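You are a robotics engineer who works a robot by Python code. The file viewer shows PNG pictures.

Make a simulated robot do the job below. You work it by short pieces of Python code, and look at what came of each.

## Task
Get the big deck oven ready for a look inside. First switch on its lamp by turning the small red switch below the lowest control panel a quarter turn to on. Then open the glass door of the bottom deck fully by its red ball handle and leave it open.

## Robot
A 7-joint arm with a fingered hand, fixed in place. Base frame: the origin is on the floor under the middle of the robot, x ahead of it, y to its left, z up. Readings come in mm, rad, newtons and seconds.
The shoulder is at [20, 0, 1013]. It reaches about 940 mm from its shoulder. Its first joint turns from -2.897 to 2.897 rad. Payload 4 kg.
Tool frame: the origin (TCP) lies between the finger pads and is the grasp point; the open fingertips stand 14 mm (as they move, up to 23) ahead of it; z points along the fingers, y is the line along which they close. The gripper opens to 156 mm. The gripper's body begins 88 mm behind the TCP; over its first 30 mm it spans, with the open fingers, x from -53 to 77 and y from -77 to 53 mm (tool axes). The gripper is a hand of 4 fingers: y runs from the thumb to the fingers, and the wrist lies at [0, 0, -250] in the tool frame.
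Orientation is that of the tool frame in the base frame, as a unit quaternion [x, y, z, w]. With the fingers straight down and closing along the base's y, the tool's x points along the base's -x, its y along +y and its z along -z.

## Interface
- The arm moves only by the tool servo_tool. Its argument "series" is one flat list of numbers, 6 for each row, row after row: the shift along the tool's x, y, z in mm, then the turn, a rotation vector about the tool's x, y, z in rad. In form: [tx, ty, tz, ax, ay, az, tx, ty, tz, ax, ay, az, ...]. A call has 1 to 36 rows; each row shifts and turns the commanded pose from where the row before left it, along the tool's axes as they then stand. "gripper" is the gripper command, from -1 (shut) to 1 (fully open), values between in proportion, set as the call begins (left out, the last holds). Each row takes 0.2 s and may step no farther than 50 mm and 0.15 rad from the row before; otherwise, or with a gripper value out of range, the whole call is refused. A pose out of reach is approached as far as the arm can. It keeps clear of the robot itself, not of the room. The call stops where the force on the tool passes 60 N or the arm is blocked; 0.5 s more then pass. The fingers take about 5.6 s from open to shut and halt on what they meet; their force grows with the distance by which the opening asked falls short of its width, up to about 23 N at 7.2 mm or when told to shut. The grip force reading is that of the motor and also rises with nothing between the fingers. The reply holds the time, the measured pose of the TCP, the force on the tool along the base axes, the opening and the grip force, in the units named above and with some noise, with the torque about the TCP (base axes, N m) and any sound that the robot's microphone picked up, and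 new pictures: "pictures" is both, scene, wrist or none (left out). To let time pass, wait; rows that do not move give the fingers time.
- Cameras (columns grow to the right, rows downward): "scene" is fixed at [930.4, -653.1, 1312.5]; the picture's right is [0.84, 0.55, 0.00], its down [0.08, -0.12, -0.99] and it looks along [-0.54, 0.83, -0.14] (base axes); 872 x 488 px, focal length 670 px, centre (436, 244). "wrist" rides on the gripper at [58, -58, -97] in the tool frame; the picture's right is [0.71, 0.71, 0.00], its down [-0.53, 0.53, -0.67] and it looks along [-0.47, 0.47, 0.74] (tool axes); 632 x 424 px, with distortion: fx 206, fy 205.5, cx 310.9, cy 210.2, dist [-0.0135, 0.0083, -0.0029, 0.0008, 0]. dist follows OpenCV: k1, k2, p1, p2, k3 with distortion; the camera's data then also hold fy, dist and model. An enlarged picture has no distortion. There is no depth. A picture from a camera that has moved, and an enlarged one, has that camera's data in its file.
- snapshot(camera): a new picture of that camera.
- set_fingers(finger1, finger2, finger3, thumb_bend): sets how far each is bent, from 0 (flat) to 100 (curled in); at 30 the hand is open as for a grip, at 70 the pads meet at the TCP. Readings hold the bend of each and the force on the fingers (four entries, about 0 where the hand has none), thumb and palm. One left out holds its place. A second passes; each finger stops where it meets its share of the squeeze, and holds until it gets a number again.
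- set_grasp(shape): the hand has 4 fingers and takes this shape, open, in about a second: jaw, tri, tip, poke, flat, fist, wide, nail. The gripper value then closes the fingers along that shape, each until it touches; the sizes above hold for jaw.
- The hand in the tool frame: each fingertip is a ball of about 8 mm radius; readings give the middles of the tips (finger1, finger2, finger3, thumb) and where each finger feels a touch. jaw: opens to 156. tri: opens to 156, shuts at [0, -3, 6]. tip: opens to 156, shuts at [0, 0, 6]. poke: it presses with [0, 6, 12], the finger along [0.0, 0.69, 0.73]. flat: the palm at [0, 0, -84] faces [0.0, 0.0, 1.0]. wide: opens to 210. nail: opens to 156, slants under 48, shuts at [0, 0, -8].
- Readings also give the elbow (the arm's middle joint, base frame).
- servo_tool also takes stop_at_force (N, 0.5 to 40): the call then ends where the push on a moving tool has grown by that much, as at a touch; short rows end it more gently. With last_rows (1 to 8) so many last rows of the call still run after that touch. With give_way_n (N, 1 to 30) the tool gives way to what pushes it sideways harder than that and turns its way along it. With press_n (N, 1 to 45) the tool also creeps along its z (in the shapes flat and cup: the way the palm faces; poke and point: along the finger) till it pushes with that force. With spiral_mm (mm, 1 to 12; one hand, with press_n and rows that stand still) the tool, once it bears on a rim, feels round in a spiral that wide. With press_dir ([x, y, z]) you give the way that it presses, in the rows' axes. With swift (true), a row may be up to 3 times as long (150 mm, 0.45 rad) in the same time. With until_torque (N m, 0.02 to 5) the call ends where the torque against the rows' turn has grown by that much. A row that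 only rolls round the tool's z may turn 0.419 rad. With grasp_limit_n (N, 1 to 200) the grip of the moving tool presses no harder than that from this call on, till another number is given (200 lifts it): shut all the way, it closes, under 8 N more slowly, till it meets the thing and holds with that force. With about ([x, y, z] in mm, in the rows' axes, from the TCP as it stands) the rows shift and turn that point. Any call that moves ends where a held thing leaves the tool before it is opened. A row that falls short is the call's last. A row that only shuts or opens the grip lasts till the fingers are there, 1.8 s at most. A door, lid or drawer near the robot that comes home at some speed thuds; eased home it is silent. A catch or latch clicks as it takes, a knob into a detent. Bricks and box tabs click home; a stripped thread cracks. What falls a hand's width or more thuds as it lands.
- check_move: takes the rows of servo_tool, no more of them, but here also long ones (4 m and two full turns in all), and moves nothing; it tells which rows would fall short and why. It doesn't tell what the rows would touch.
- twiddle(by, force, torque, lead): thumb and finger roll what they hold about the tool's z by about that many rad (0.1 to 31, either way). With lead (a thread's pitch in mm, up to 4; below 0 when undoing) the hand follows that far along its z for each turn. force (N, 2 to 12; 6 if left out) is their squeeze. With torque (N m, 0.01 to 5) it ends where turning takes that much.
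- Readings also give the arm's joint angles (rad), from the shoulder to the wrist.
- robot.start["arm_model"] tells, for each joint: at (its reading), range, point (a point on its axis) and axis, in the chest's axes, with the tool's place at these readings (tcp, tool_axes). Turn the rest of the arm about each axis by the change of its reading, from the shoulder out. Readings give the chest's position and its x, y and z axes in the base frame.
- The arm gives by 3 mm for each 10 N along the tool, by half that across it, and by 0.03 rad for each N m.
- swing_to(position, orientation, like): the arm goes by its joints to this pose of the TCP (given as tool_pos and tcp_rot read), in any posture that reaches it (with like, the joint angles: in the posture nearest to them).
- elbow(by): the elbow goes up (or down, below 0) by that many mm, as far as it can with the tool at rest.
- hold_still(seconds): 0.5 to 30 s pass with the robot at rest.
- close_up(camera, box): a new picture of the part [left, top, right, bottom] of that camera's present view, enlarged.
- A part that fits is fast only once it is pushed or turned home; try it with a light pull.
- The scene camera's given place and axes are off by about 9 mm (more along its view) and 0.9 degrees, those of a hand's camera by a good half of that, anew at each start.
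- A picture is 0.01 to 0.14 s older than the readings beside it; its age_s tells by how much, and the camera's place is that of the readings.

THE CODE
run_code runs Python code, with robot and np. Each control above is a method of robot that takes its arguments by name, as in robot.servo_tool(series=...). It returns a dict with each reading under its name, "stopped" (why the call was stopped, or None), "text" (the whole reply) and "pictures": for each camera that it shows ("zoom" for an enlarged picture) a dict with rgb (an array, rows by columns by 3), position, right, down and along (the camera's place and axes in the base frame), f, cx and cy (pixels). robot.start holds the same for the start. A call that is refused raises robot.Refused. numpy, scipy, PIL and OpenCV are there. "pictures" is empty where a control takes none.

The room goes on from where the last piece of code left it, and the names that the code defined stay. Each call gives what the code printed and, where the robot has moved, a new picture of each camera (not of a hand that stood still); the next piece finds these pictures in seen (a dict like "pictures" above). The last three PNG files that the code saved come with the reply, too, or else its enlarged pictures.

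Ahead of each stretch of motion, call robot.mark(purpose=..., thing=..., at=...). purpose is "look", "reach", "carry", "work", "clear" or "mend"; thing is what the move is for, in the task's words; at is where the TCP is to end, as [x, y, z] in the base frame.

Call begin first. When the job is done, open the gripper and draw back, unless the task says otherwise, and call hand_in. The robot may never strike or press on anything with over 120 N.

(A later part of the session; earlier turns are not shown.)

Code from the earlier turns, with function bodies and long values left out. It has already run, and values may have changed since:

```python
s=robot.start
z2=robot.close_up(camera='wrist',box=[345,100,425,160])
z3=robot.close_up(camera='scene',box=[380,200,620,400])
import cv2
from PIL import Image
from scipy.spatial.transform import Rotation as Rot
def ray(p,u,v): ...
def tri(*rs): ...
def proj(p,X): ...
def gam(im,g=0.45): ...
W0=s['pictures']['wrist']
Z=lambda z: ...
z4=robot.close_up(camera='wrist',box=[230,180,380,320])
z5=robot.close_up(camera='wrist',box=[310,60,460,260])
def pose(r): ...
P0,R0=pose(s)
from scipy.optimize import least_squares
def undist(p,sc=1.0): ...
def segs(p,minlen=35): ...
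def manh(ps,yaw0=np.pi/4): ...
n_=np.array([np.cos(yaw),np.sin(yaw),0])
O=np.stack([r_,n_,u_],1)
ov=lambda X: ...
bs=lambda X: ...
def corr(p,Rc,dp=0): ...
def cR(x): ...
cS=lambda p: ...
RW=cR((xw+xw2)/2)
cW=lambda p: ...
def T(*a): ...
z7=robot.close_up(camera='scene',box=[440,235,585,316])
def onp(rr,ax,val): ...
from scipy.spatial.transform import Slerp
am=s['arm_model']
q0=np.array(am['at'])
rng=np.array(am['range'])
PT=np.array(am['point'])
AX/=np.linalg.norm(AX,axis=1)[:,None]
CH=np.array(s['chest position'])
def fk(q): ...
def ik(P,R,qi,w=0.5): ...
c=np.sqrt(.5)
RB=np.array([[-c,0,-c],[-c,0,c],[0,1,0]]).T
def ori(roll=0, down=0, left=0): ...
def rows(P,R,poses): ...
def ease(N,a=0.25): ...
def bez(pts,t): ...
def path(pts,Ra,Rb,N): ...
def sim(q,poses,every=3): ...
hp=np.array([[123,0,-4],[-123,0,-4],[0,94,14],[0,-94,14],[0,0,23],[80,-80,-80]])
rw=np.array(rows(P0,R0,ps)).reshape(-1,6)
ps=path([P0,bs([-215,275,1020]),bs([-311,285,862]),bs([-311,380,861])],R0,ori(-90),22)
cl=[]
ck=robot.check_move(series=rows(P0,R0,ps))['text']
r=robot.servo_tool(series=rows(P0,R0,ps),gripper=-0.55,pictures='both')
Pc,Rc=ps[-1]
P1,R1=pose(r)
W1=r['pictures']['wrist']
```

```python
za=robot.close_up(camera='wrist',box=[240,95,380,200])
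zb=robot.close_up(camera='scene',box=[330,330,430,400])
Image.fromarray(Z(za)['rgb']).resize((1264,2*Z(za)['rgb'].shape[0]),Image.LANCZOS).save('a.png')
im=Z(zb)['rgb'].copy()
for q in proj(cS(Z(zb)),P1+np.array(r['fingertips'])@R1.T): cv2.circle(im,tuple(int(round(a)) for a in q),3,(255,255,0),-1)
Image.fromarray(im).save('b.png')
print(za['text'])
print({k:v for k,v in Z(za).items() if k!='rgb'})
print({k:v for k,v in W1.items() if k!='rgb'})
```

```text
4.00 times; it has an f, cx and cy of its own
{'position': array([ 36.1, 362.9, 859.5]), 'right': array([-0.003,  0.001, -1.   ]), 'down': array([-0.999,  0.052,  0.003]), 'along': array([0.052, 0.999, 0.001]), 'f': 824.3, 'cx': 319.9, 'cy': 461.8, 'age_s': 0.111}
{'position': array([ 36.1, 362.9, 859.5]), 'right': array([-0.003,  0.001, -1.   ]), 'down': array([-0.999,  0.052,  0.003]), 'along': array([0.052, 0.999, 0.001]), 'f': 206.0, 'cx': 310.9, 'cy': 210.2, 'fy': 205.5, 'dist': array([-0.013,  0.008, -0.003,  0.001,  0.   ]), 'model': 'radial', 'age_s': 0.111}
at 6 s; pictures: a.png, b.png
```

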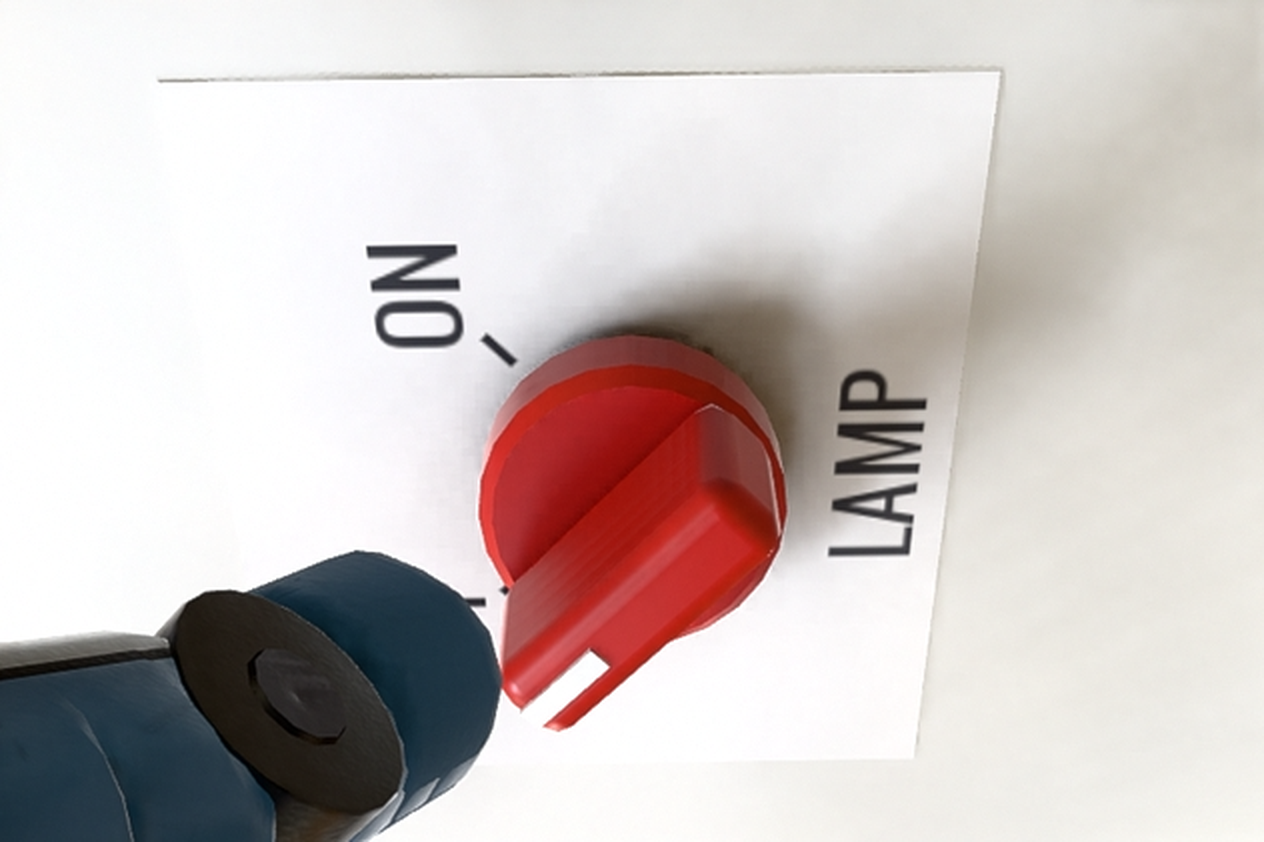

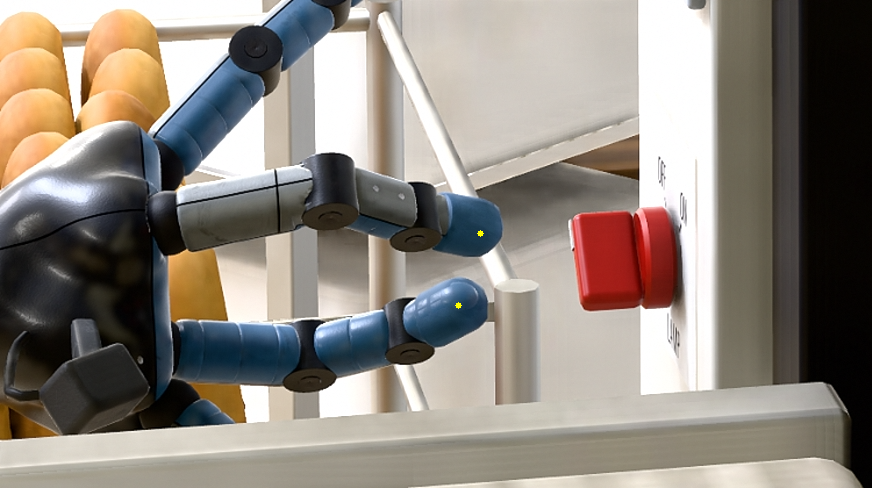

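```python
def wc(p,R,x): return corr(p,R@Rot.from_rotvec(x[:3]).as_matrix()@R.T,R@x[3:6])
h=lambda u,v:(u/2,v/2)
OBS={
'br':[(Z(z2),R0,(140,206)),(Z(za),R1,h(1002,70))],
'bl':[(Z(z2),R0,(384,204)),(Z(za),R1,h(915,758))],
'tr':[(Z(z2),R0,(191,311)),(Z(za),R1,h(158,79)),(Z(zb),None,(696,158))],
'on':[(Z(z2),R0,(244,277)),(Z(za),R1,h(415,296)),(Z(zb),None,(684,210))],
'mk':[(Z(z2),R0,(330,142)),(Z(za),R1,h(600,659)),(Z(zb),None,(573,250))],
'lamp':[(Z(za),R1,h(880,466)),(Z(zb),None,(673,337))],
'steam':[(Z(z5),R0,(361,206)),(W1,R1,(150,165.5)),(Z(z3),None,(207,264))],
'ball':[(Z(z4),R0,(319.5,200.5)),(Z(z7),None,(138,220.5))],
}
def getrays(o,x): return [ray(wc(p,R,x) if R is not None else corr(cS(p),np.eye(3),x[6:9]),*uv) for p,R,uv in o]
LS=[]
for p,R in [(W0,R0),(Z(z4),R0),(Z(z5),R0),(W1,R1),(Z(za),R1)]:
    for nn,l,_ in segs(p,50):
        e=np.abs((R@R0.T@RW@R0@R.T@nn)@O)
        if e.min()<0.01: LS.append((R,nn,e.argmin(),l/p['f']))
def res(x):
    out=[x[:3]/0.006,x[3:6]/3,x[6:9]/1.5]
    for o in OBS.values():
        rs=getrays(o,x);X,_=tri(*rs)
        for a,d in rs: out.append(np.cross(X-a,d)/0.8)
    Rx=Rot.from_rotvec(x[:3]).as_matrix()
    out.append([(R@Rx@R.T@nn)@O[:,k]*min(l,0.5)/0.003 for R,nn,k,l in LS])
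    return np.concatenate(out)
xc=least_squares(res,np.zeros(9),x_scale=[.01]*3+[1]*6).x;print(np.degrees(xc[:3]),xc[3:])
for k,o in OBS.items(): print(k,T(*getrays(o,xc)))
pl=np.mean([T(*getrays(OBS[k],xc))[0][1] for k in('br','bl','tr','on','lamp')]);fr=T(*getrays(OBS['mk'],xc))[0][1]
A=wc(Z(za),R1,xc)
print(pl,fr,(onp(ray(A,*h(158,79)),1,pl)+onp(ray(A,*h(915,758)),1,pl))/2, onp(ray(A,*h(500,350)),1,pl))
for uv in[(600,659),(533,719),(745,518)]: print(onp(ray(A,*h(*uv)),1,fr))
```

```text
[-0.385  0.402  0.271] [ 1.536 -1.691  1.417  0.529 -0.162 -0.475]
br (array([-270.929,  453.564,  823.931]), array([0.1, 0.1]))
bl (array([-350.375,  453.837,  823.803]), array([0.2, 0.2]))
tr (array([-270.662,  453.612,  903.179]), array([0.2, 0.1, 0.2]))
on (array([-291.065,  453.381,  880.781]), array([0.1, 0.4, 0.3]))
mk (array([-314.185,  421.407,  862.444]), array([0.3, 0.4, 0.3]))
lamp (array([-310.719,  453.336,  832.247]), array([0.4, 0.4]))
steam (array([-312.174,  437.183,  992.521]), array([0.3, 0.7, 0.6]))
ball (array([-149.117,  524.576, 1099.08 ]), array([0.7, 0.7]))
453.5459907534684 421.40677294061817 [-310.553  453.546  863.543] [-297.127  453.546  872.811]
[-314.609  421.407  862.554]
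[-321.531  421.407  869.409]
[-299.751  421.407  848.989]
at 6 s; pictures: none, as the robot has not moved
```

```python
SW=bs([-310.6,425.5,859.0])
ps=path([Pc,SW-15*n_,SW],Rc,ori(-90),5)
r=robot.servo_tool(series=rows(Pc,Rc,ps),gripper=-0.66,stop_at_force=6)
print(r['stopped'],ov(pose(r)[0]),r['ft_force'],r['fingertips'])
Pc,Rc=ps[-1]
if r['stopped'] is None and np.linalg.norm(pose(r)[0]-SW)<3:
    r=robot.servo_tool(series=[0]*6,gripper=-1)
    print(r['text'],ov(pose(r)[0]))
robot.close_up(camera='wrist',box=[240,140,380,250]);robot.close_up(camera='scene',box=[330,330,430,400]);
```

```text
None [-309.542  425.113  857.5  ] [-0.6, 0.3, 0.5] [[113.7, 0.7, -10.4], [0.7, 21.1, 6.1], [-114.3, 0.1, -11.0], [-0.2, -20.7, 5.3]]
clock: 9.7
tool_pos: [80.6, 521.2, 857.8]
tcp_rot: [-0.499, 0.501, 0.001, 0.707]
ft_force: [3.2, 0.3, 1.2]
mean force: [0.52, -0.13, 0.88]
ft_torque: [0.02, -0.01, 0.01]
gripper_width: 11.4
grasp_force: 18.0
shape: tip
bend: [14.0, 71.0, 14.0, 67.0]
finger forces: [0.0, 10.5, 0.0, 0.0, 13.4, 0.0]
fingertips: [[103.0, 0.3, -1.9], [-0.2, 8.3, 4.1], [-103.0, -0.5, -1.9], [-0.4, -11.6, 5.1]]
touch: [-, [-0.3, 3.2, 3.5], -, [0.1, -6.6, 5.0]]
joint angles: [-1.501, 0.873, 0.398, 2.152, 0.932, -1.728, -2.655]
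elbow: [24.8, 270.6, 1198.1]
joints allow a turn about the tool's z of: [5.934, -0.349]
chest position: [-0.2, 0.2, 1014.0]
chest axes: [[1.0, 0.0, -0.0001], [0.0, 1.0, 0.0], [0.0001, 0.0, 1.0]] [-309.319  427.162  857.8  ]
at 10 s; pictures: scene, wrist, 027_zoom.png, 028_zoom.png
```

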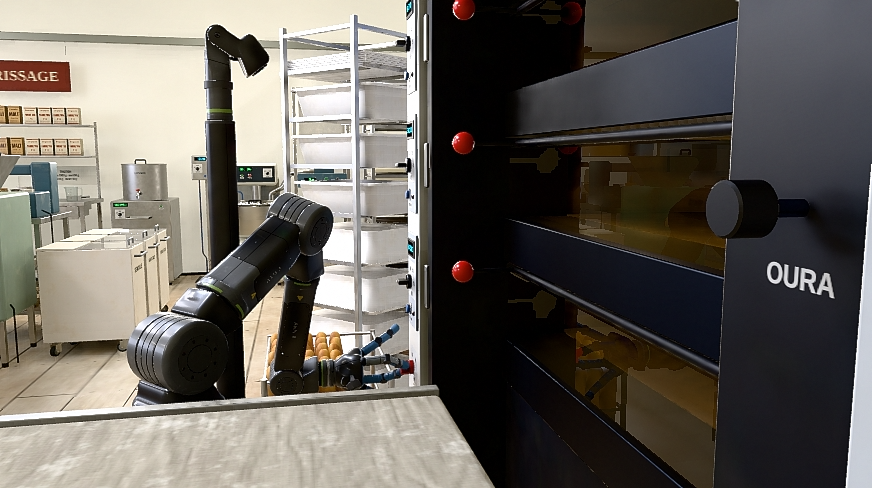

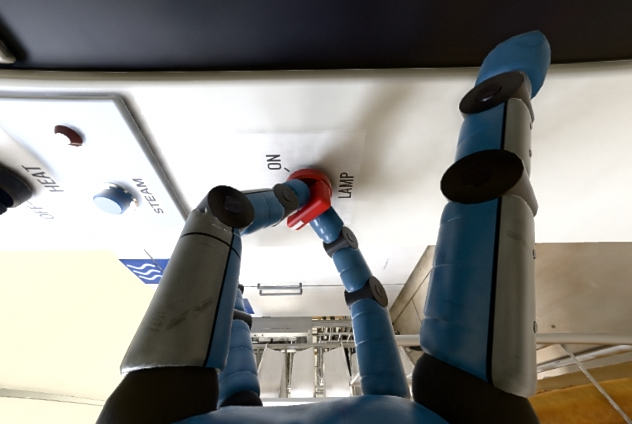

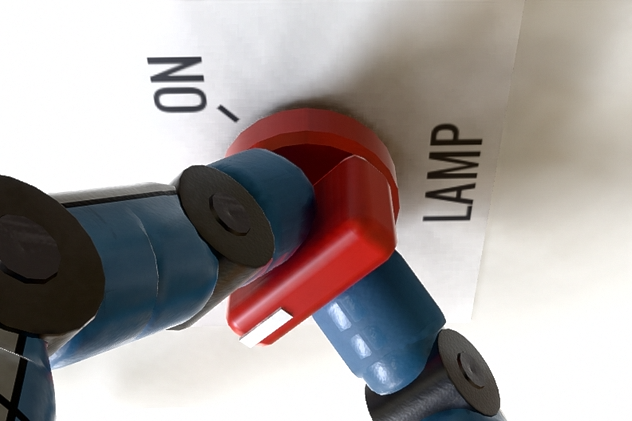

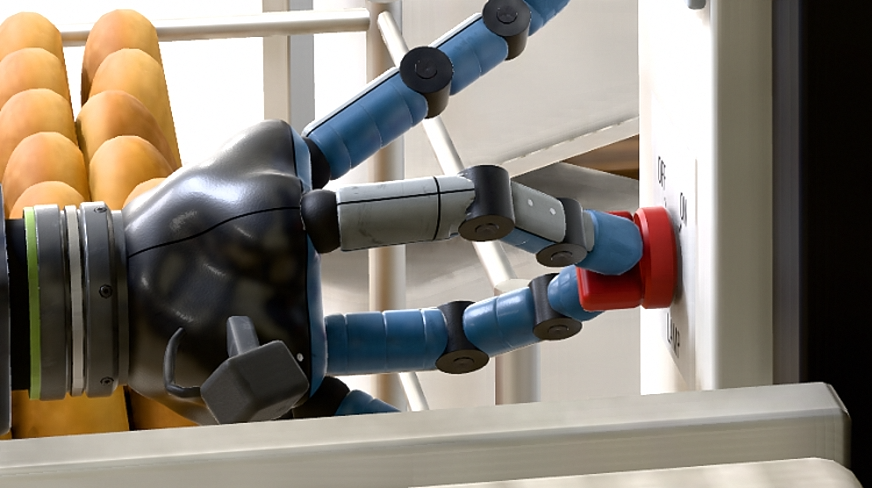

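```python
robot.mark(purpose='work',thing='small red switch',at=[float(a) for a in SW])
an=np.diff(np.r_[0,ease(11,0.2)])*np.radians(92)
r=robot.servo_tool(series=sum([[0,0,0,0,0,float(a)] for a in an],[]),until_torque=0.7)
print(r['text'],ov(pose(r)[0]))
print(np.degrees(Rot.from_matrix(ori(0).T@pose(r)[1]).as_rotvec()))
zc=robot.close_up(camera='wrist',box=[240,140,380,250]);robot.close_up(camera='scene',box=[330,330,430,400]);
```

```text
clock: 12.5
tool_pos: [79.6, 520.5, 860.5]
tcp_rot: [0.01, 0.705, 0.512, 0.491]
ft_force: [3.6, 0.2, 6.3]
ft_torque: [-0.01, -0.05, -0.03]
gripper_width: 10.2
grasp_force: 22.8
shape: tip
bend: [25.0, 71.0, 25.0, 67.0]
finger forces: [0.1, 21.6, 0.1, 0.0, 18.7, 0.0]
fingertips: [[91.2, -0.3, 3.1], [-0.2, 8.3, 4.1], [-91.6, 0.8, 4.1], [0.4, -11.2, 5.5]]
touch: [-, [-1.1, 4.1, 3.5], -, [-0.1, -5.7, 4.9]]
joint angles: [-1.393, 0.911, 0.504, 2.155, 0.857, -1.798, -1.107]
elbow: [52.1, 275.6, 1184.6]
joints allow a turn about the tool's z of: [4.363, -0.873]
chest position: [-0.2, 0.1, 1014.0]
chest axes: [[1.0, 0.0, -0.0001], [0.0, 1.0, 0.0001], [0.0001, -0.0001, 1.0]]
heard: click [-309.537  425.961  860.5  ]
[-0.312 -0.18   2.012]
at 12 s; pictures: scene, wrist, 031_zoom.png, 032_zoom.png
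```

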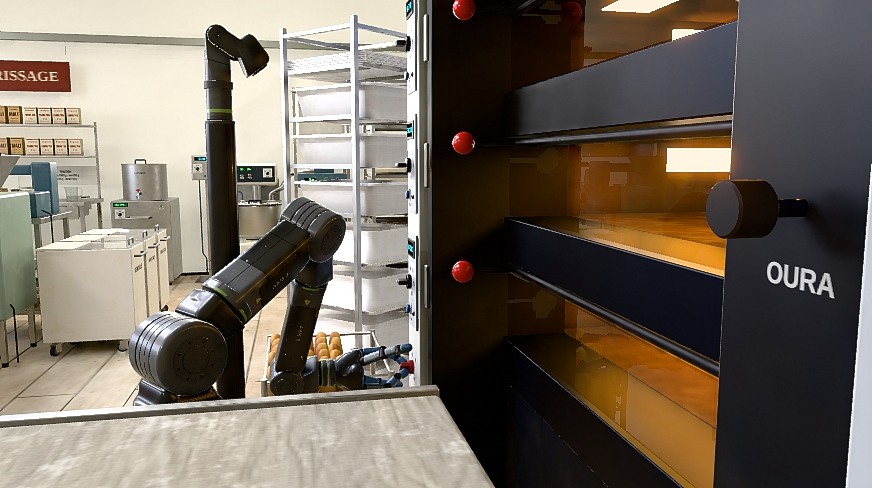

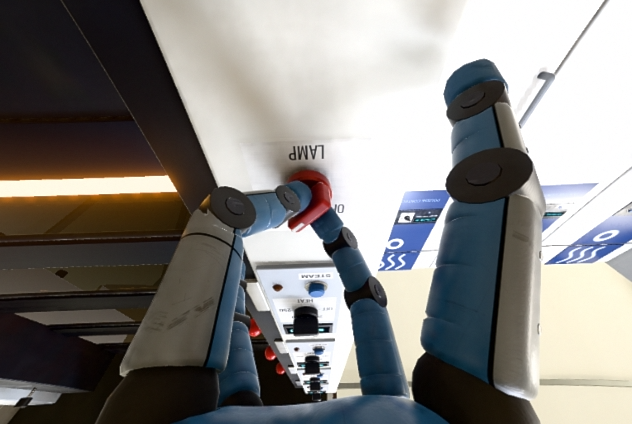

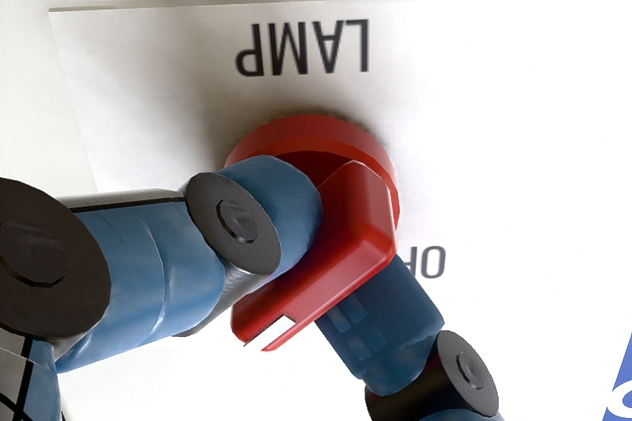

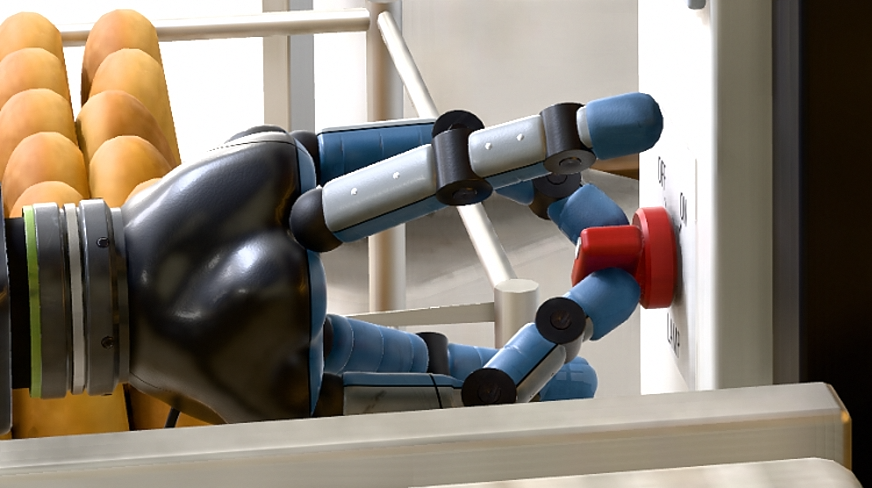

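```python
Pc,Rc=SW,ori(2);qn=np.array(r['joint angles'])
cS2=lambda p:corr(cS(p),np.eye(3),xc[6:9])
def line2(ra,rb):
    (a,d),(b,e)=[(ov(o)[1:],ov(v)[1:]) for o,v in(ra,rb)]
    t=np.linalg.solve(np.stack([d,-e],1),b-a);return a+d*t[0]
A4=wc(Z(z4),R0,xc)
print('rod',line2(ray(cS2(Z(z7)),700,342),ray(A4,250,310)),line2(ray(cS2(Z(z7)),415,186),ray(A4,380,309)))
print('sill',line2(ray(cS2(Z(z3)),457,346),ray(A4,300,129)),'wall',onp(ray(A4,407,322),2,1112))
BALL=np.array([-149.1,524.6,1099.1])
boxes={'col':([-386,453,0],[-245,700,2000]),'strip':([-245,465,0],[-199,700,2000]),'sill':([-199,627,0],[900,900,938]),'beam':([-199,626,1090],[900,700,1190]),
'heat':([-320,414,1035],[-274,455,1080]),'heat2':([-320,414,1285],[-274,455,1330]),'steam':([-324,436,980],[-300,455,1005]),'table':([178,-900,0],[1500,405,992])}
sph={'ball':(BALL,20),'ball2':(BALL+[0,0,250],20),'sw':(np.array([-310.6,432,859]),19)}
def hand(w):
    t=w/2+8;k=40+(t-10)*0.36;L=[]
    for d in([1,0],[0,1],[-1,0],[0,-1]):
        for rad,z,rr in[(t,6,10),((t*2+k)/3+4,-13,13),(k,-42,14),((k+40)/2,-65,12)]: L.append([d[0]*rad,d[1]*rad,z,rr])
    for a in np.arange(8)*np.pi/4: L.append([36*np.cos(a),36*np.sin(a),-102,18])
    L+=[[0,0,-140,45],[0,0,-185,45],[0,0,-250,65],[62,-62,-105,28]]
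    return np.array(L)
def clear(p,R,w,skip=()):
    H=hand(w);X=ov(p+H[:,:3]@R.T);o={}
    for k,(a,b) in boxes.items(): o[k]=(np.linalg.norm(np.maximum(0,np.maximum(np.array(a)-X,X-np.array(b))),axis=1)-H[:,3]).min()
    for k,(cc,rr) in sph.items(): o[k]=(np.linalg.norm(X-cc,axis=1)-rr-H[:,3]).min()
    return {k:round(float(v)) for k,v in sorted(o.items(),key=lambda a:a[1]) if k not in skip and v<60}
HG=np.array([-149.1,634.6,1099.1])
def arc(th,roll,d0=55,k=55/85,lf=20,zb=3):
    R=ori(roll,d0-k*th,lf);b=HG+Rot.from_euler('x',th,degrees=True).apply(BALL-HG)
    return bs(b)-zb*R[:,2],R
for roll in(0,-90):
    Pg,Rg=arc(0,roll);Pp=Pg-55*Rg[:,2]
    ps=path([Pc,bs([-311,320,859]),bs([-130,350,1000]),Pg-125*Rg[:,2],Pp],Rc,Rg,20)
    print('roll',roll);q=sim(qn,ps,4)
    for i,(p,R) in enumerate(ps): print(i,clear(p,R,max(70,156-i*5.5)),end='; ')
    print();print(clear(Pg,Rg,70))
    ps2=[arc(t,roll) for t in range(0,91,15)];q=sim(q,ps2,1)
    for p,R in ps2: print(clear(p,R,40,['ball']),end='; ')
    print(robot.check_move(series=rows(Pc,Rc,ps+ps2))['text'])
```

```text
rod [838.898 988.512] [ 660.526 1085.62 ]
sill [669.643 907.185] wall [-199.368  627.588 1112.   ]
roll 0
0 [-1.39  0.91  0.51  2.16  0.87 -1.79 -1.11] 0.0 tcp [-311.  423.  859.] elb [-158.  232. 1188.] wr [-310.  172.  861.]
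4 [-1.3   0.7   0.67  2.4   0.97 -1.67 -1.08] 0.0 tcp [-287.  377.  881.] elb [-119.  206. 1244.] wr [-272.  130.  920.]
8 [-2.77 -0.3  -0.97  2.57  1.29 -0.99 -1.57] 32.1 tcp [-201.  373.  983.] elb [  72.   72. 1331.] wr [-196.  162. 1098.]
12 [-2.51 -0.94 -0.8   2.35  1.72 -1.02 -2.58] 0.0 tcp [-135.  426. 1104.] elb [ 256.   76. 1226.] wr [ -73.  235. 1253.]
16 [-2.75 -0.97 -0.95  1.91  2.   -1.2  -2.97] 0.0 tcp [-125.  483. 1152.] elb [ 240.  138. 1216.] wr [ -43.  336. 1337.]
19 [-2.82 -1.   -1.    1.85  2.01 -1.24 -3.  ] 0.0 tcp [-129.  493. 1144.] elb [ 235.  159. 1208.] wr [ -44.  358. 1336.]
0 {'col': 14, 'strip': 26, 'sw': 52}; 1 {'col': 20, 'strip': 32, 'sw': 54}; 2 {'col': 30, 'strip': 42, 'sw': 52}; 3 {'col': 40, 'sw': 49, 'strip': 52}; 4 {'sw': 45, 'col': 51, 'steam': 57}; 5 {'sw': 45, 'steam': 51}; 6 {'steam': 46, 'sw': 54, 'heat': 60}; 7 {'heat': 37, 'steam': 51, 'col': 59}; 8 {'heat': 29, 'col': 52}; 9 {'heat': 44, 'col': 46, 'strip': 53}; 10 {'strip': 39, 'col': 47}; 11 {'strip': 27, 'col': 55}; 12 {'strip': 23, 'ball': 55}; 13 {'strip': 28, 'ball': 54}; 14 {'strip': 32, 'ball': 53}; 15 {'strip': 33, 'ball': 52}; 16 {'strip': 33, 'ball': 48}; 17 {'strip': 30, 'ball': 42}; 18 {'strip': 29, 'ball': 39}; 19 {'strip': 28, 'ball': 37}; 
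{'strip': 9, 'ball': 13, 'col': 55, 'beam': 59}
0 [-2.86 -0.93 -1.16  1.86  2.01 -1.07 -3.  ] 0.4 tcp [-148.  523. 1101.] elb [ 219.  165. 1221.] wr [ -63.  388. 1294.]
1 [-2.77 -0.94 -1.18  2.06  1.77 -0.87 -2.85] 0.0 tcp [-148.  526. 1073.] elb [ 233.  146. 1218.] wr [ -62.  361. 1240.]
2 [-2.75 -0.97 -1.26  2.2   1.39 -0.75 -2.61] 0.0 tcp [-148.  537. 1046.] elb [ 244.  146. 1207.] wr [ -62.  346. 1183.]
3 [-2.81 -1.12 -1.37  2.29  0.92 -0.8  -2.4 ] 0.0 tcp [-148.  554. 1023.] elb [ 259.  172. 1163.] wr [ -62.  343. 1125.]
4 [-2.86 -1.16 -1.53  2.31  0.48 -0.81 -2.18] 0.0 tcp [-148.  577. 1005.] elb [ 258.  190. 1145.] wr [ -62.  351. 1070.]
5 [-2.86 -1.47 -1.59  2.28  0.14 -0.83 -2.3 ] 14.2 tcp [-148.  603.  993.] elb [ 280.  202. 1047.] wr [ -46.  366. 1021.]
6 [-2.86 -1.47 -1.7   2.21 -0.22 -0.77 -2.1 ] 30.2 tcp [-148.  632.  989.] elb [ 281.  202. 1043.] wr [-29. 387. 984.]
{'strip': 17}; {'strip': 17}; {'strip': 17}; {'strip': 17}; {'strip': 17, 'sill': 52}; {'strip': 17, 'sill': 27}; {'sill': 11, 'strip': 17, 'beam': 60}; would fall short: row 7, 8, 9, 10, 11, 12, 13, 14, 15, 16, 17, 18, 19, 20, 21, 22, 23, 24 (row 7: joint 4 at its end (1 is at the shoulder); short by 12.0 mm and 0.017 rad; another posture of the arm reaches the last pose)
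fingertips at the last pose, as now bent (base frame): [[285.0, 586.0, 922.0], [336.0, 558.0, 994.0], [398.0, 526.0, 1055.0], [350.0, 554.0, 981.0]]
roll -90
0 [-1.39  0.91  0.51  2.16  0.86 -1.79 -1.11] 0.0 tcp [-311.  423.  859.] elb [-158.  232. 1188.] wr [-309.  172.  860.]
4 [-1.36  0.7   0.55  2.45  0.84 -1.69 -1.24] 0.0 tcp [-287.  377.  881.] elb [-129.  199. 1244.] wr [-248.  130.  904.]
8 [-2.86 -0.41 -1.14  2.57  1.02 -0.93 -2.21] 66.2 tcp [-201.  373.  983.] elb [  99.   99. 1319.] wr [-178.  186. 1095.]
12 [-0.95 -0.51  0.03  2.4   0.83  0.37 -2.5 ] 0.0 tcp [-135.  426. 1104.] elb [  33. -111. 1316.] wr [ -33.  240. 1237.]
16 [-0.83 -0.23  0.09  1.92  0.45  0.79 -2.47] 0.0 tcp [-125.  483. 1152.] elb [  12.  -26. 1339.] wr [ -33.  338. 1333.]
19 [-0.83 -0.17  0.11  1.85  0.38  0.84 -2.48] 0.0 tcp [-129.  493. 1144.] elb [  10.   -4. 1341.] wr [ -44.  358. 1336.]
0 {'col': 14, 'strip': 26, 'sw': 52}; 1 {'col': 20, 'strip': 32, 'sw': 55}; 2 {'col': 29, 'strip': 42, 'sw': 52}; 3 {'col': 39, 'sw': 49, 'strip': 52}; 4 {'sw': 47, 'col': 48}; 5 {'sw': 49, 'col': 54}; 6 {'col': 57, 'sw': 60}; 7 {}; 8 {'strip': 54, 'heat': 54}; 9 {'strip': 46, 'heat': 47}; 10 {'strip': 41, 'heat': 56}; 11 {'strip': 39, 'ball': 58}; 12 {'strip': 40, 'ball': 53}; 13 {'strip': 42, 'ball': 54}; 14 {'strip': 36, 'ball': 54}; 15 {'strip': 33, 'ball': 52}; 16 {'strip': 32, 'ball': 47}; 17 {'strip': 30, 'ball': 42}; 18 {'strip': 29, 'ball': 39}; 19 {'strip': 28, 'ball': 37}; 
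{'strip': 9, 'ball': 13, 'col': 55, 'beam': 59}
0 [-0.85 -0.06  0.14  1.86  0.37  0.71 -2.47] 0.0 tcp [-148.  523. 1101.] elb [   8.   32. 1341.] wr [ -62.  388. 1294.]
1 [-0.89 -0.1   0.11  2.06  0.53  0.42 -2.69] 0.0 tcp [-148.  526. 1073.] elb [  10.   17. 1342.] wr [ -62.  361. 1240.]
2 [-2.07 -0.16 -0.99  2.2   0.71  0.06 -3.  ] 0.0 tcp [-148.  537. 1046.] elb [  52.   35. 1339.] wr [ -62.  346. 1183.]
3 [-2.68 -0.4  -1.53  2.29  0.46 -0.33 -3.  ] 0.0 tcp [-148.  554. 1023.] elb [ 121.   89. 1315.] wr [ -62.  343. 1125.]
4 [-2.86 -0.6  -1.72  2.32  0.2  -0.6  -3.  ] 7.5 tcp [-148.  577. 1005.] elb [ 162.  137. 1279.] wr [ -56.  348. 1074.]
5 [-2.86 -0.79 -1.8   2.31 -0.11 -0.72 -3.  ] 34.8 tcp [-148.  603.  993.] elb [ 205.  160. 1237.] wr [ -28.  360. 1037.]
6 [-2.86 -0.99 -1.87  2.23 -0.43 -0.77 -3.  ] 58.3 tcp [-148.  632.  989.] elb [ 242.  179. 1182.] wr [   0.  385. 1000.]
{'strip': 17}; {'strip': 17}; {'strip': 17}; {'strip': 17}; {'strip': 17, 'sill': 52}; {'strip': 17, 'sill': 27}; {'sill': 11, 'strip': 17, 'beam': 60}; would fall short: row 7, 8, 9, 10, 11, 12, 13, 14, 15, 16, 17, 18, 19, 20, 21, 22, 23, 24, 25 (row 7: joint 4 at its end (1 is at the shoulder); short by 35.0 mm and 0.122 rad; another posture of the arm reaches the last pose)
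fingertips at the last pose, as now bent (base frame): [[403.0, 532.0, 925.0], [336.0, 559.0, 983.0], [280.0, 581.0, 1052.0], [349.0, 554.0, 996.0]]
at 12 s; pictures: scene, wrist
```

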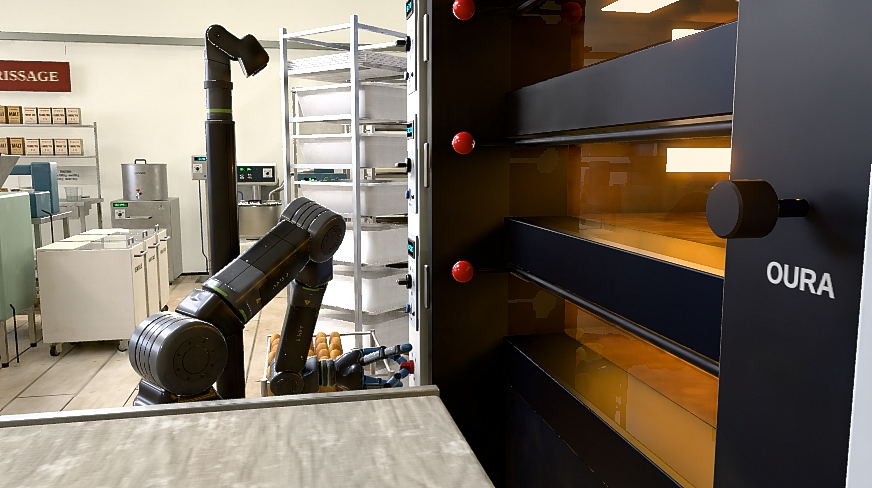

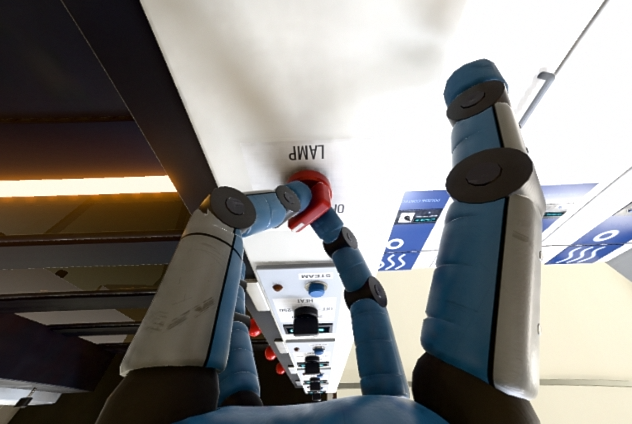

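```python
Pg,Rg=arc(0,0);Pp=Pg-55*Rg[:,2]
def path2(N=22):
    out=[]
    for t in ease(N,0.2):
        p=bez([Pc,bs([-311,335,862]),bs([-210,400,960]),bs([-120,425,1110]),Pg-100*Rg[:,2],Pp],t)
        a=bez([[2,0,0],[0,0,0],[0,25,-25],[0,55,-5],[0,55,20],[0,55,20]],t)
        out.append((p,ori(*a)))
    return out
ps=path2()
q=sim(qn,ps,2)
for i,(p,R) in enumerate(ps): print(i,clear(p,R,max(70,156-i*5.5)),end='; ')
ps2=[arc(t,0) for t in range(0,91,10)];print();q=sim(q,ps2,1)
rw=np.array(rows(Pc,Rc,ps)).reshape(-1,6);print(np.linalg.norm(rw[:,:3],axis=1).max(),np.linalg.norm(rw[:,3:],axis=1).max())
print(robot.check_move(series=rows(Pc,Rc,ps+ps2))['text'])
```

```text
0 [-1.4   0.91  0.51  2.16  0.87 -1.8  -1.11] 0.0 tcp [-311.  423.  859.] elb [-159.  232. 1187.] wr [-311.  172.  859.]
2 [-1.41  0.9   0.55  2.19  0.92 -1.83 -1.11] 0.0 tcp [-308.  404.  863.] elb [-160.  227. 1192.] wr [-311.  154.  866.]
4 [-1.35  0.78  0.65  2.27  1.06 -1.78 -1.15] 0.0 tcp [-289.  386.  884.] elb [-139.  214. 1224.] wr [-306.  137.  908.]
6 [-1.19  0.52  0.81  2.37  1.25 -1.55 -1.3 ] 0.0 tcp [-257.  385.  923.] elb [ -81.  172. 1285.] wr [-289.  144.  984.]
8 [-1.    0.07  0.85  2.41  1.55 -1.06 -1.61] 0.0 tcp [-220.  395.  974.] elb [ -23.   56. 1337.] wr [-255.  171. 1078.]
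10 [-1.02 -0.25  0.56  2.36  2.02 -0.67 -2.25] 0.0 tcp [-183.  412. 1028.] elb [   6.  -38. 1338.] wr [-208.  209. 1172.]
12 [-1.2  -0.32  0.17  2.21  2.52 -0.64 -2.95] 0.0 tcp [-153.  431. 1080.] elb [  35.  -52. 1335.] wr [-153.  252. 1254.]
14 [-2.27 -0.51 -0.79  2.04  2.32 -0.93 -3.  ] 0.0 tcp [-133.  451. 1121.] elb [ 152.   28. 1311.] wr [-101.  294. 1313.]
16 [-2.65 -0.81 -0.96  1.91  2.14 -1.16 -3.  ] 0.0 tcp [-125.  470. 1146.] elb [ 218.  107. 1253.] wr [ -60.  328. 1342.]
18 [-2.8  -0.98 -0.97  1.86  2.03 -1.25 -3.  ] 0.0 tcp [-126.  486. 1150.] elb [ 235.  151. 1214.] wr [ -43.  350. 1344.]
20 [-2.82 -1.   -0.99  1.85  2.01 -1.24 -3.  ] 0.0 tcp [-129.  493. 1145.] elb [ 235.  159. 1208.] wr [ -43.  358. 1337.]
21 [-2.82 -1.   -1.    1.85  2.01 -1.24 -3.  ] 0.0 tcp [-129.  493. 1144.] elb [ 235.  159. 1208.] wr [ -44.  358. 1336.]
0 {'col': 14, 'strip': 26, 'sw': 52}; 1 {'col': 22, 'strip': 34, 'sw': 54}; 2 {'col': 31, 'strip': 45, 'sw': 50}; 3 {'col': 39, 'sw': 42, 'strip': 55}; 4 {'sw': 31, 'col': 43, 'steam': 49}; 5 {'sw': 20, 'steam': 34, 'col': 40}; 6 {'steam': 20, 'sw': 21, 'col': 34, 'heat': 53, 'strip': 59}; 7 {'steam': 15, 'col': 26, 'heat': 29, 'sw': 38, 'strip': 52}; 8 {'heat': 5, 'col': 17, 'steam': 28, 'strip': 33}; 9 {'col': 8, 'heat': 13, 'strip': 20, 'steam': 53}; 10 {'strip': 11, 'col': 13, 'heat': 33}; 11 {'strip': 2, 'col': 24, 'ball': 49, 'heat': 52}; 12 {'strip': -1, 'col': 38, 'ball': 41}; 13 {'strip': 6, 'ball': 36, 'col': 52}; 14 {'strip': 17, 'ball': 36}; 15 {'strip': 25, 'ball': 40}; 16 {'strip': 31, 'ball': 44}; 17 {'strip': 32, 'ball': 46}; 18 {'strip': 31, 'ball': 45}; 19 {'strip': 30, 'ball': 41}; 20 {'strip': 28, 'ball': 39}; 21 {'strip': 28, 'ball': 37}; 
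0 [-2.86 -0.93 -1.16  1.86  2.01 -1.07 -3.  ] 0.4 tcp [-148.  523. 1101.] elb [ 219.  165. 1221.] wr [ -63.  388. 1294.]
1 [-2.79 -0.93 -1.17  2.    1.87 -0.93 -2.91] 0.0 tcp [-148.  524. 1082.] elb [ 229.  151. 1219.] wr [ -62.  369. 1258.]
2 [-2.75 -0.93 -1.21  2.11  1.67 -0.8  -2.78] 0.0 tcp [-148.  529. 1063.] elb [ 235.  141. 1220.] wr [ -62.  354. 1221.]
3 [-2.74 -0.94 -1.26  2.2   1.4  -0.73 -2.6 ] 0.0 tcp [-148.  537. 1046.] elb [ 240.  142. 1214.] wr [ -62.  346. 1183.]
4 [-2.78 -1.03 -1.34  2.27  1.07 -0.74 -2.43] 0.0 tcp [-148.  548. 1030.] elb [ 250.  157. 1190.] wr [ -62.  342. 1144.]
5 [-2.82 -1.14 -1.42  2.3   0.77 -0.8  -2.32] 0.0 tcp [-148.  561. 1016.] elb [ 260.  177. 1157.] wr [ -62.  344. 1106.]
6 [-2.86 -1.16 -1.53  2.31  0.48 -0.81 -2.18] 0.0 tcp [-148.  577. 1005.] elb [ 258.  190. 1145.] wr [ -62.  351. 1070.]
7 [-2.86 -1.36 -1.57  2.3   0.25 -0.84 -2.25] 10.2 tcp [-148.  594.  996.] elb [ 276.  200. 1081.] wr [ -51.  360. 1037.]
8 [-2.86 -1.47 -1.63  2.26  0.01 -0.81 -2.23] 18.7 tcp [-148.  613.  991.] elb [ 280.  202. 1046.] wr [ -41.  373. 1007.]
9 [-2.86 -1.47 -1.7   2.21 -0.22 -0.77 -2.1 ] 30.2 tcp [-148.  632.  989.] elb [ 281.  202. 1043.] wr [-29. 387. 984.]
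33.98514198127947 0.09474738474696312
would fall short: row 10 (row 10: the arm would meet the robot's body; short by 31.0 mm and 0.087 rad; another posture of the arm reaches the last pose)
fingertips at the last pose, as now bent (base frame): [[285.0, 586.0, 922.0], [336.0, 558.0, 994.0], [398.0, 526.0, 1055.0], [349.0, 554.0, 981.0]]
at 12 s; pictures: scene, wrist
```

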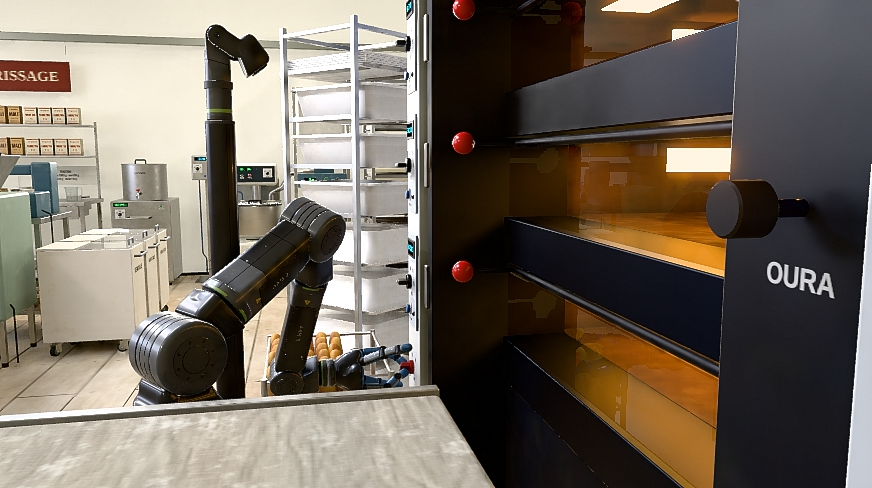

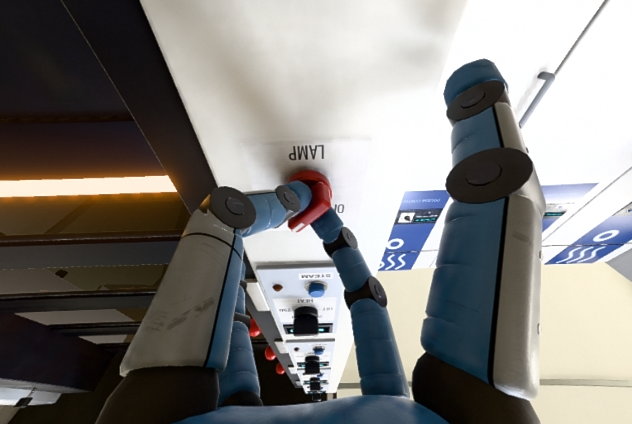

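```python
for d0,k in((55,55/85),(40,40/85),(25,25/85)):
  for roll in (0,90):
    print(d0,roll)
    qg,e=ik(*arc(0,roll,d0,k),np.array([-1.2,0.1,-0.1,2.0,0.0,0.3,-0.6+np.radians(roll)]))
    q=sim(qg,[arc(t,roll,d0,k) for t in range(0,91,10)],3)
```

```text
55 0
0 [-1.18 -0.06 -0.18  1.86  0.34  0.71 -0.88] 0.0 tcp [-148.  523. 1101.] elb [  13.   33. 1341.] wr [ -62.  388. 1294.]
3 [-1.41 -0.09 -0.38  2.2   1.28  0.14 -1.95] 0.0 tcp [-148.  537. 1046.] elb [  22.   27. 1341.] wr [ -62.  346. 1183.]
6 [ 0.9  -0.55  1.78  2.3   2.67  0.81 -3.  ] 0.0 tcp [-148.  577. 1005.] elb [-158.   72. 1287.] wr [ -62.  351. 1070.]
9 [ 1.09 -0.82  1.89  2.13  2.86  0.96 -3.  ] 57.2 tcp [-148.  632.  989.] elb [-210.  124. 1227.] wr [ -68.  406. 1042.]
55 90
0 [-1.18 -0.06 -0.18  1.86  0.34  0.71  0.69] 0.0 tcp [-148.  523. 1101.] elb [  13.   33. 1341.] wr [ -62.  388. 1294.]
3 [-1.41 -0.09 -0.38  2.2   1.28  0.14 -0.38] 0.0 tcp [-148.  537. 1046.] elb [  22.   27. 1341.] wr [ -62.  346. 1183.]
6 [-1.48  0.18 -0.48  2.3   2.86  0.65 -1.99] 0.0 tcp [-148.  577. 1005.] elb [ -29.   94. 1329.] wr [ -62.  351. 1070.]
9 [-0.01  0.91  1.1   2.15  2.86  0.96 -3.  ] 8.2 tcp [-148.  632.  989.] elb [ 179.  227. 1201.] wr [-55. 401. 980.]
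40 0
0 [-1.37 -0.18 -0.32  2.09  0.33  0.33 -0.97] 0.0 tcp [-148.  522. 1101.] elb [  36.    1. 1341.] wr [ -62.  342. 1252.]
3 [-2.27 -0.23 -1.16  2.31  0.16 -0.23 -0.99] 0.0 tcp [-148.  537. 1045.] elb [  76.   42. 1335.] wr [ -62.  325. 1148.]
6 [-2.86 -1.18 -1.57  2.33  0.31 -0.84 -2.1 ] 1.8 tcp [-148.  577. 1004.] elb [ 260.  191. 1139.] wr [ -60.  346. 1053.]
9 [-2.86 -1.47 -1.69  2.21 -0.19 -0.76 -2.11] 29.6 tcp [-148.  632.  989.] elb [ 281.  202. 1044.] wr [-30. 387. 987.]
40 90
0 [-1.37 -0.18 -0.32  2.09  0.33  0.33  0.6 ] 0.0 tcp [-148.  522. 1101.] elb [  36.    1. 1341.] wr [ -62.  342. 1252.]
3 [-2.27 -0.23 -1.16  2.31  0.16 -0.23  0.58] 0.0 tcp [-148.  537. 1045.] elb [  76.   42. 1335.] wr [ -62.  325. 1148.]
6 [-2.86 -1.18 -1.57  2.33  0.31 -0.84 -0.53] 1.8 tcp [-148.  577. 1004.] elb [ 260.  191. 1139.] wr [ -60.  346. 1053.]
9 [-2.86 -1.47 -1.69  2.21 -0.19 -0.76 -0.54] 29.6 tcp [-148.  632.  989.] elb [ 281.  202. 1044.] wr [-30. 387. 987.]
25 0
0 [-1.55 -0.24 -0.46  2.28 -0.2  -0.08 -0.56] 0.0 tcp [-148.  522. 1100.] elb [  58.   -8. 1338.] wr [ -62.  309. 1200.]
3 [-1.52 -0.05 -0.47  2.4  -0.19 -0.52 -0.57] 0.0 tcp [-148.  537. 1045.] elb [  16.   37. 1341.] wr [ -62.  311. 1110.]
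6 [-1.47  0.26 -0.47  2.34 -0.18 -0.91 -0.53] 0.0 tcp [-148.  577. 1004.] elb [ -46.  115. 1320.] wr [ -62.  344. 1034.]
9 [-1.41  0.53 -0.46  2.16 -0.14 -1.13 -0.51] 0.0 tcp [-148.  632.  989.] elb [ -84.  181. 1278.] wr [-62. 397. 983.]
25 90
0 [-1.55 -0.24 -0.46  2.28 -0.2  -0.08  1.02] 0.0 tcp [-148.  522. 1100.] elb [  58.   -8. 1338.] wr [ -62.  309. 1200.]
3 [-1.52 -0.05 -0.47  2.4  -0.19 -0.52  1.  ] 0.0 tcp [-148.  537. 1045.] elb [  16.   37. 1341.] wr [ -62.  311. 1110.]
6 [-1.47  0.26 -0.47  2.34 -0.18 -0.91  1.05] 0.0 tcp [-148.  577. 1004.] elb [ -46.  115. 1320.] wr [ -62.  344. 1034.]
9 [-1.41  0.53 -0.46  2.16 -0.14 -1.13  1.06] 0.0 tcp [-148.  632.  989.] elb [ -84.  181. 1278.] wr [-62. 397. 983.]
at 12 s; pictures: none, as the robot has not moved
```

```python
def arc2(th,roll,d0,d1,lf,zb=3,TH=88):
    # the hand turns with the lever; what the pitch leaves over is taken up partly by roll
    k=(d0-d1)/TH
    R=ori(roll-(1-k)*th*np.sin(np.radians(lf)),d0-k*th,lf);b=HG+Rot.from_euler('x',th,degrees=True).apply(BALL-HG)
    return bs(b)-zb*R[:,2],R
def lev(th,R):
    d=R.T@bs(Rot.from_euler('x',th,degrees=True).apply([0,1,0]));return round(np.degrees(np.arctan2(d[1],d[0]))%90),round(np.degrees(np.arccos(d[2])))
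for lf,d0,d1,roll in[(45,65,-10,15),(45,50,-5,25),(38,50,-5,20),(38,35,-5,30),(45,65,-10,105)]:
    print(lf,d0,d1,roll)
    qg,e=ik(*arc2(0,roll,d0,d1,lf),np.array([-0.9,0.1,0.1,2.0,2.0,-0.8,-2.4+np.radians(roll)]))
    pp=[arc2(t,roll,d0,d1,lf) for t in range(0,91,10)]
    q=sim(qg,pp,3)
    print([lev(t,pp[t//10][1]) for t in(0,30,60,90)],clear(*pp[0],66),clear(*pp[-1],40,['ball']),clear(*pp[-1],56,['ball']))
```

```text
45 65 -10 15
0 [-2.86 -1.25 -1.15  1.79  2.25 -1.05 -3.  ] 8.5 tcp [-147.  524. 1101.] elb [ 265.  190. 1130.] wr [  30.  439. 1260.]
3 [-2.76 -1.47 -1.22  2.12  1.67 -0.72 -3.  ] 12.8 tcp [-147.  538. 1045.] elb [ 297.  173. 1061.] wr [  19.  391. 1157.]
6 [-2.72 -1.47 -1.52  2.16  0.92 -0.21 -2.83] 0.0 tcp [-147.  578. 1004.] elb [ 304.  163. 1050.] wr [  30.  406. 1047.]
9 [-2.86 -1.47 -1.79  1.96 -1.34 -0.39 -1.05] 3.9 tcp [-147.  633.  989.] elb [ 281.  202. 1040.] wr [ 33. 456. 955.]
[(48, 73), (48, 76), (48, 79), (48, 82)] {'ball': 11, 'strip': 13, 'col': 59, 'beam': 59} {'sill': 0, 'strip': 22, 'beam': 59} {'sill': -2, 'strip': 18, 'beam': 57}
45 50 -5 25
0 [-2.48 -0.23 -1.6   1.93  0.87  0.76 -1.15] 0.0 tcp [-147.  523. 1101.] elb [  83.   60. 1331.] wr [  30.  409. 1236.]
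3 [-2.57 -0.75 -1.53  2.16  0.81  0.19 -1.79] 0.0 tcp [-147.  538. 1045.] elb [ 222.   97. 1254.] wr [  30.  386. 1137.]
6 [-2.72 -1.35 -1.58  2.16  0.34 -0.14 -2.19] 0.0 tcp [-147.  578. 1004.] elb [ 299.  160. 1084.] wr [  30.  405. 1043.]
9 [-2.86 -1.47 -1.75  1.97 -1.22 -0.29 -1.16] 0.0 tcp [-147.  632.  989.] elb [ 282.  201. 1042.] wr [ 30. 457. 970.]
[(51, 63), (49, 70), (48, 78), (48, 86)] {'strip': 11, 'ball': 11, 'col': 57} {'sill': 3, 'strip': 24, 'beam': 56} {'sill': 1, 'strip': 19, 'beam': 54}
38 50 -5 20
0 [-2.69 -1.01 -1.21  1.95  2.27 -0.74 -3.  ] 0.0 tcp [-147.  523. 1101.] elb [ 257.  134. 1198.] wr [   7.  396. 1252.]
3 [-2.57 -0.83 -1.42  2.21  1.88 -0.11 -2.94] 0.0 tcp [-147.  537. 1045.] elb [ 237.   99. 1239.] wr [   7.  369. 1148.]
6 [-2.86 -0.39 -2.01  2.15  1.85  0.55 -3.  ] 52.3 tcp [-147.  577. 1004.] elb [ 120.  110. 1309.] wr [  33.  398. 1099.]
9 [-2.86 -1.47 -1.75  2.05 -0.74 -0.42 -1.67] 1.9 tcp [-147.  632.  989.] elb [ 281.  202. 1042.] wr [  8. 435. 968.]
[(52, 60), (51, 68), (50, 76), (50, 85)] {'strip': 9, 'ball': 11, 'col': 55} {'sill': 4, 'strip': 22, 'beam': 56} {'sill': 2, 'strip': 18, 'beam': 54}
38 35 -5 30
0 [-0.85 -0.1  -0.03  2.13  1.38  0.66 -1.58] 0.0 tcp [-147.  523. 1100.] elb [  15.   18. 1342.] wr [   7.  361. 1214.]
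3 [-0.85  0.03 -0.04  2.29  2.03  0.74 -2.59] 0.0 tcp [-147.  537. 1045.] elb [  12.   62. 1338.] wr [   7.  353. 1117.]
6 [-1.35  0.28 -0.57  2.2   2.28  0.96 -3.  ] 31.7 tcp [-147.  577. 1004.] elb [ -33.  127. 1318.] wr [   3.  390. 1066.]
9 [-1.78  0.6  -1.03  2.    2.48  0.96 -3.  ] 104.5 tcp [-147.  632.  989.] elb [-136.  150. 1272.] wr [ -41.  443. 1074.]
[(56, 50), (51, 61), (49, 73), (49, 85)] {'strip': 7, 'ball': 11, 'col': 53} {'sill': 3, 'strip': 22, 'beam': 56} {'sill': 1, 'strip': 18, 'beam': 54}
45 65 -10 105
0 [-2.85 -1.16 -1.22  1.75  2.39 -1.   -1.54] 0.0 tcp [-147.  524. 1101.] elb [ 257.  181. 1157.] wr [  30.  449. 1261.]
3 [-2.69 -1.24 -1.32  2.09  2.02 -0.51 -1.67] 0.0 tcp [-147.  538. 1045.] elb [ 291.  146. 1128.] wr [  30.  401. 1158.]
6 [-2.72 -1.47 -1.52  2.16  0.92 -0.21 -1.25] 0.0 tcp [-147.  578. 1004.] elb [ 304.  163. 1050.] wr [  30.  406. 1047.]
9 [-2.86 -1.47 -1.79  1.96 -1.34 -0.39  0.52] 3.9 tcp [-147.  633.  989.] elb [ 281.  202. 1040.] wr [ 33. 456. 955.]
[(48, 73), (48, 76), (48, 79), (48, 82)] {'ball': 11, 'strip': 13, 'col': 59, 'beam': 59} {'sill': 0, 'strip': 22, 'beam': 59} {'sill': -2, 'strip': 18, 'beam': 57}
at 12 s; pictures: none, as the robot has not moved
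```

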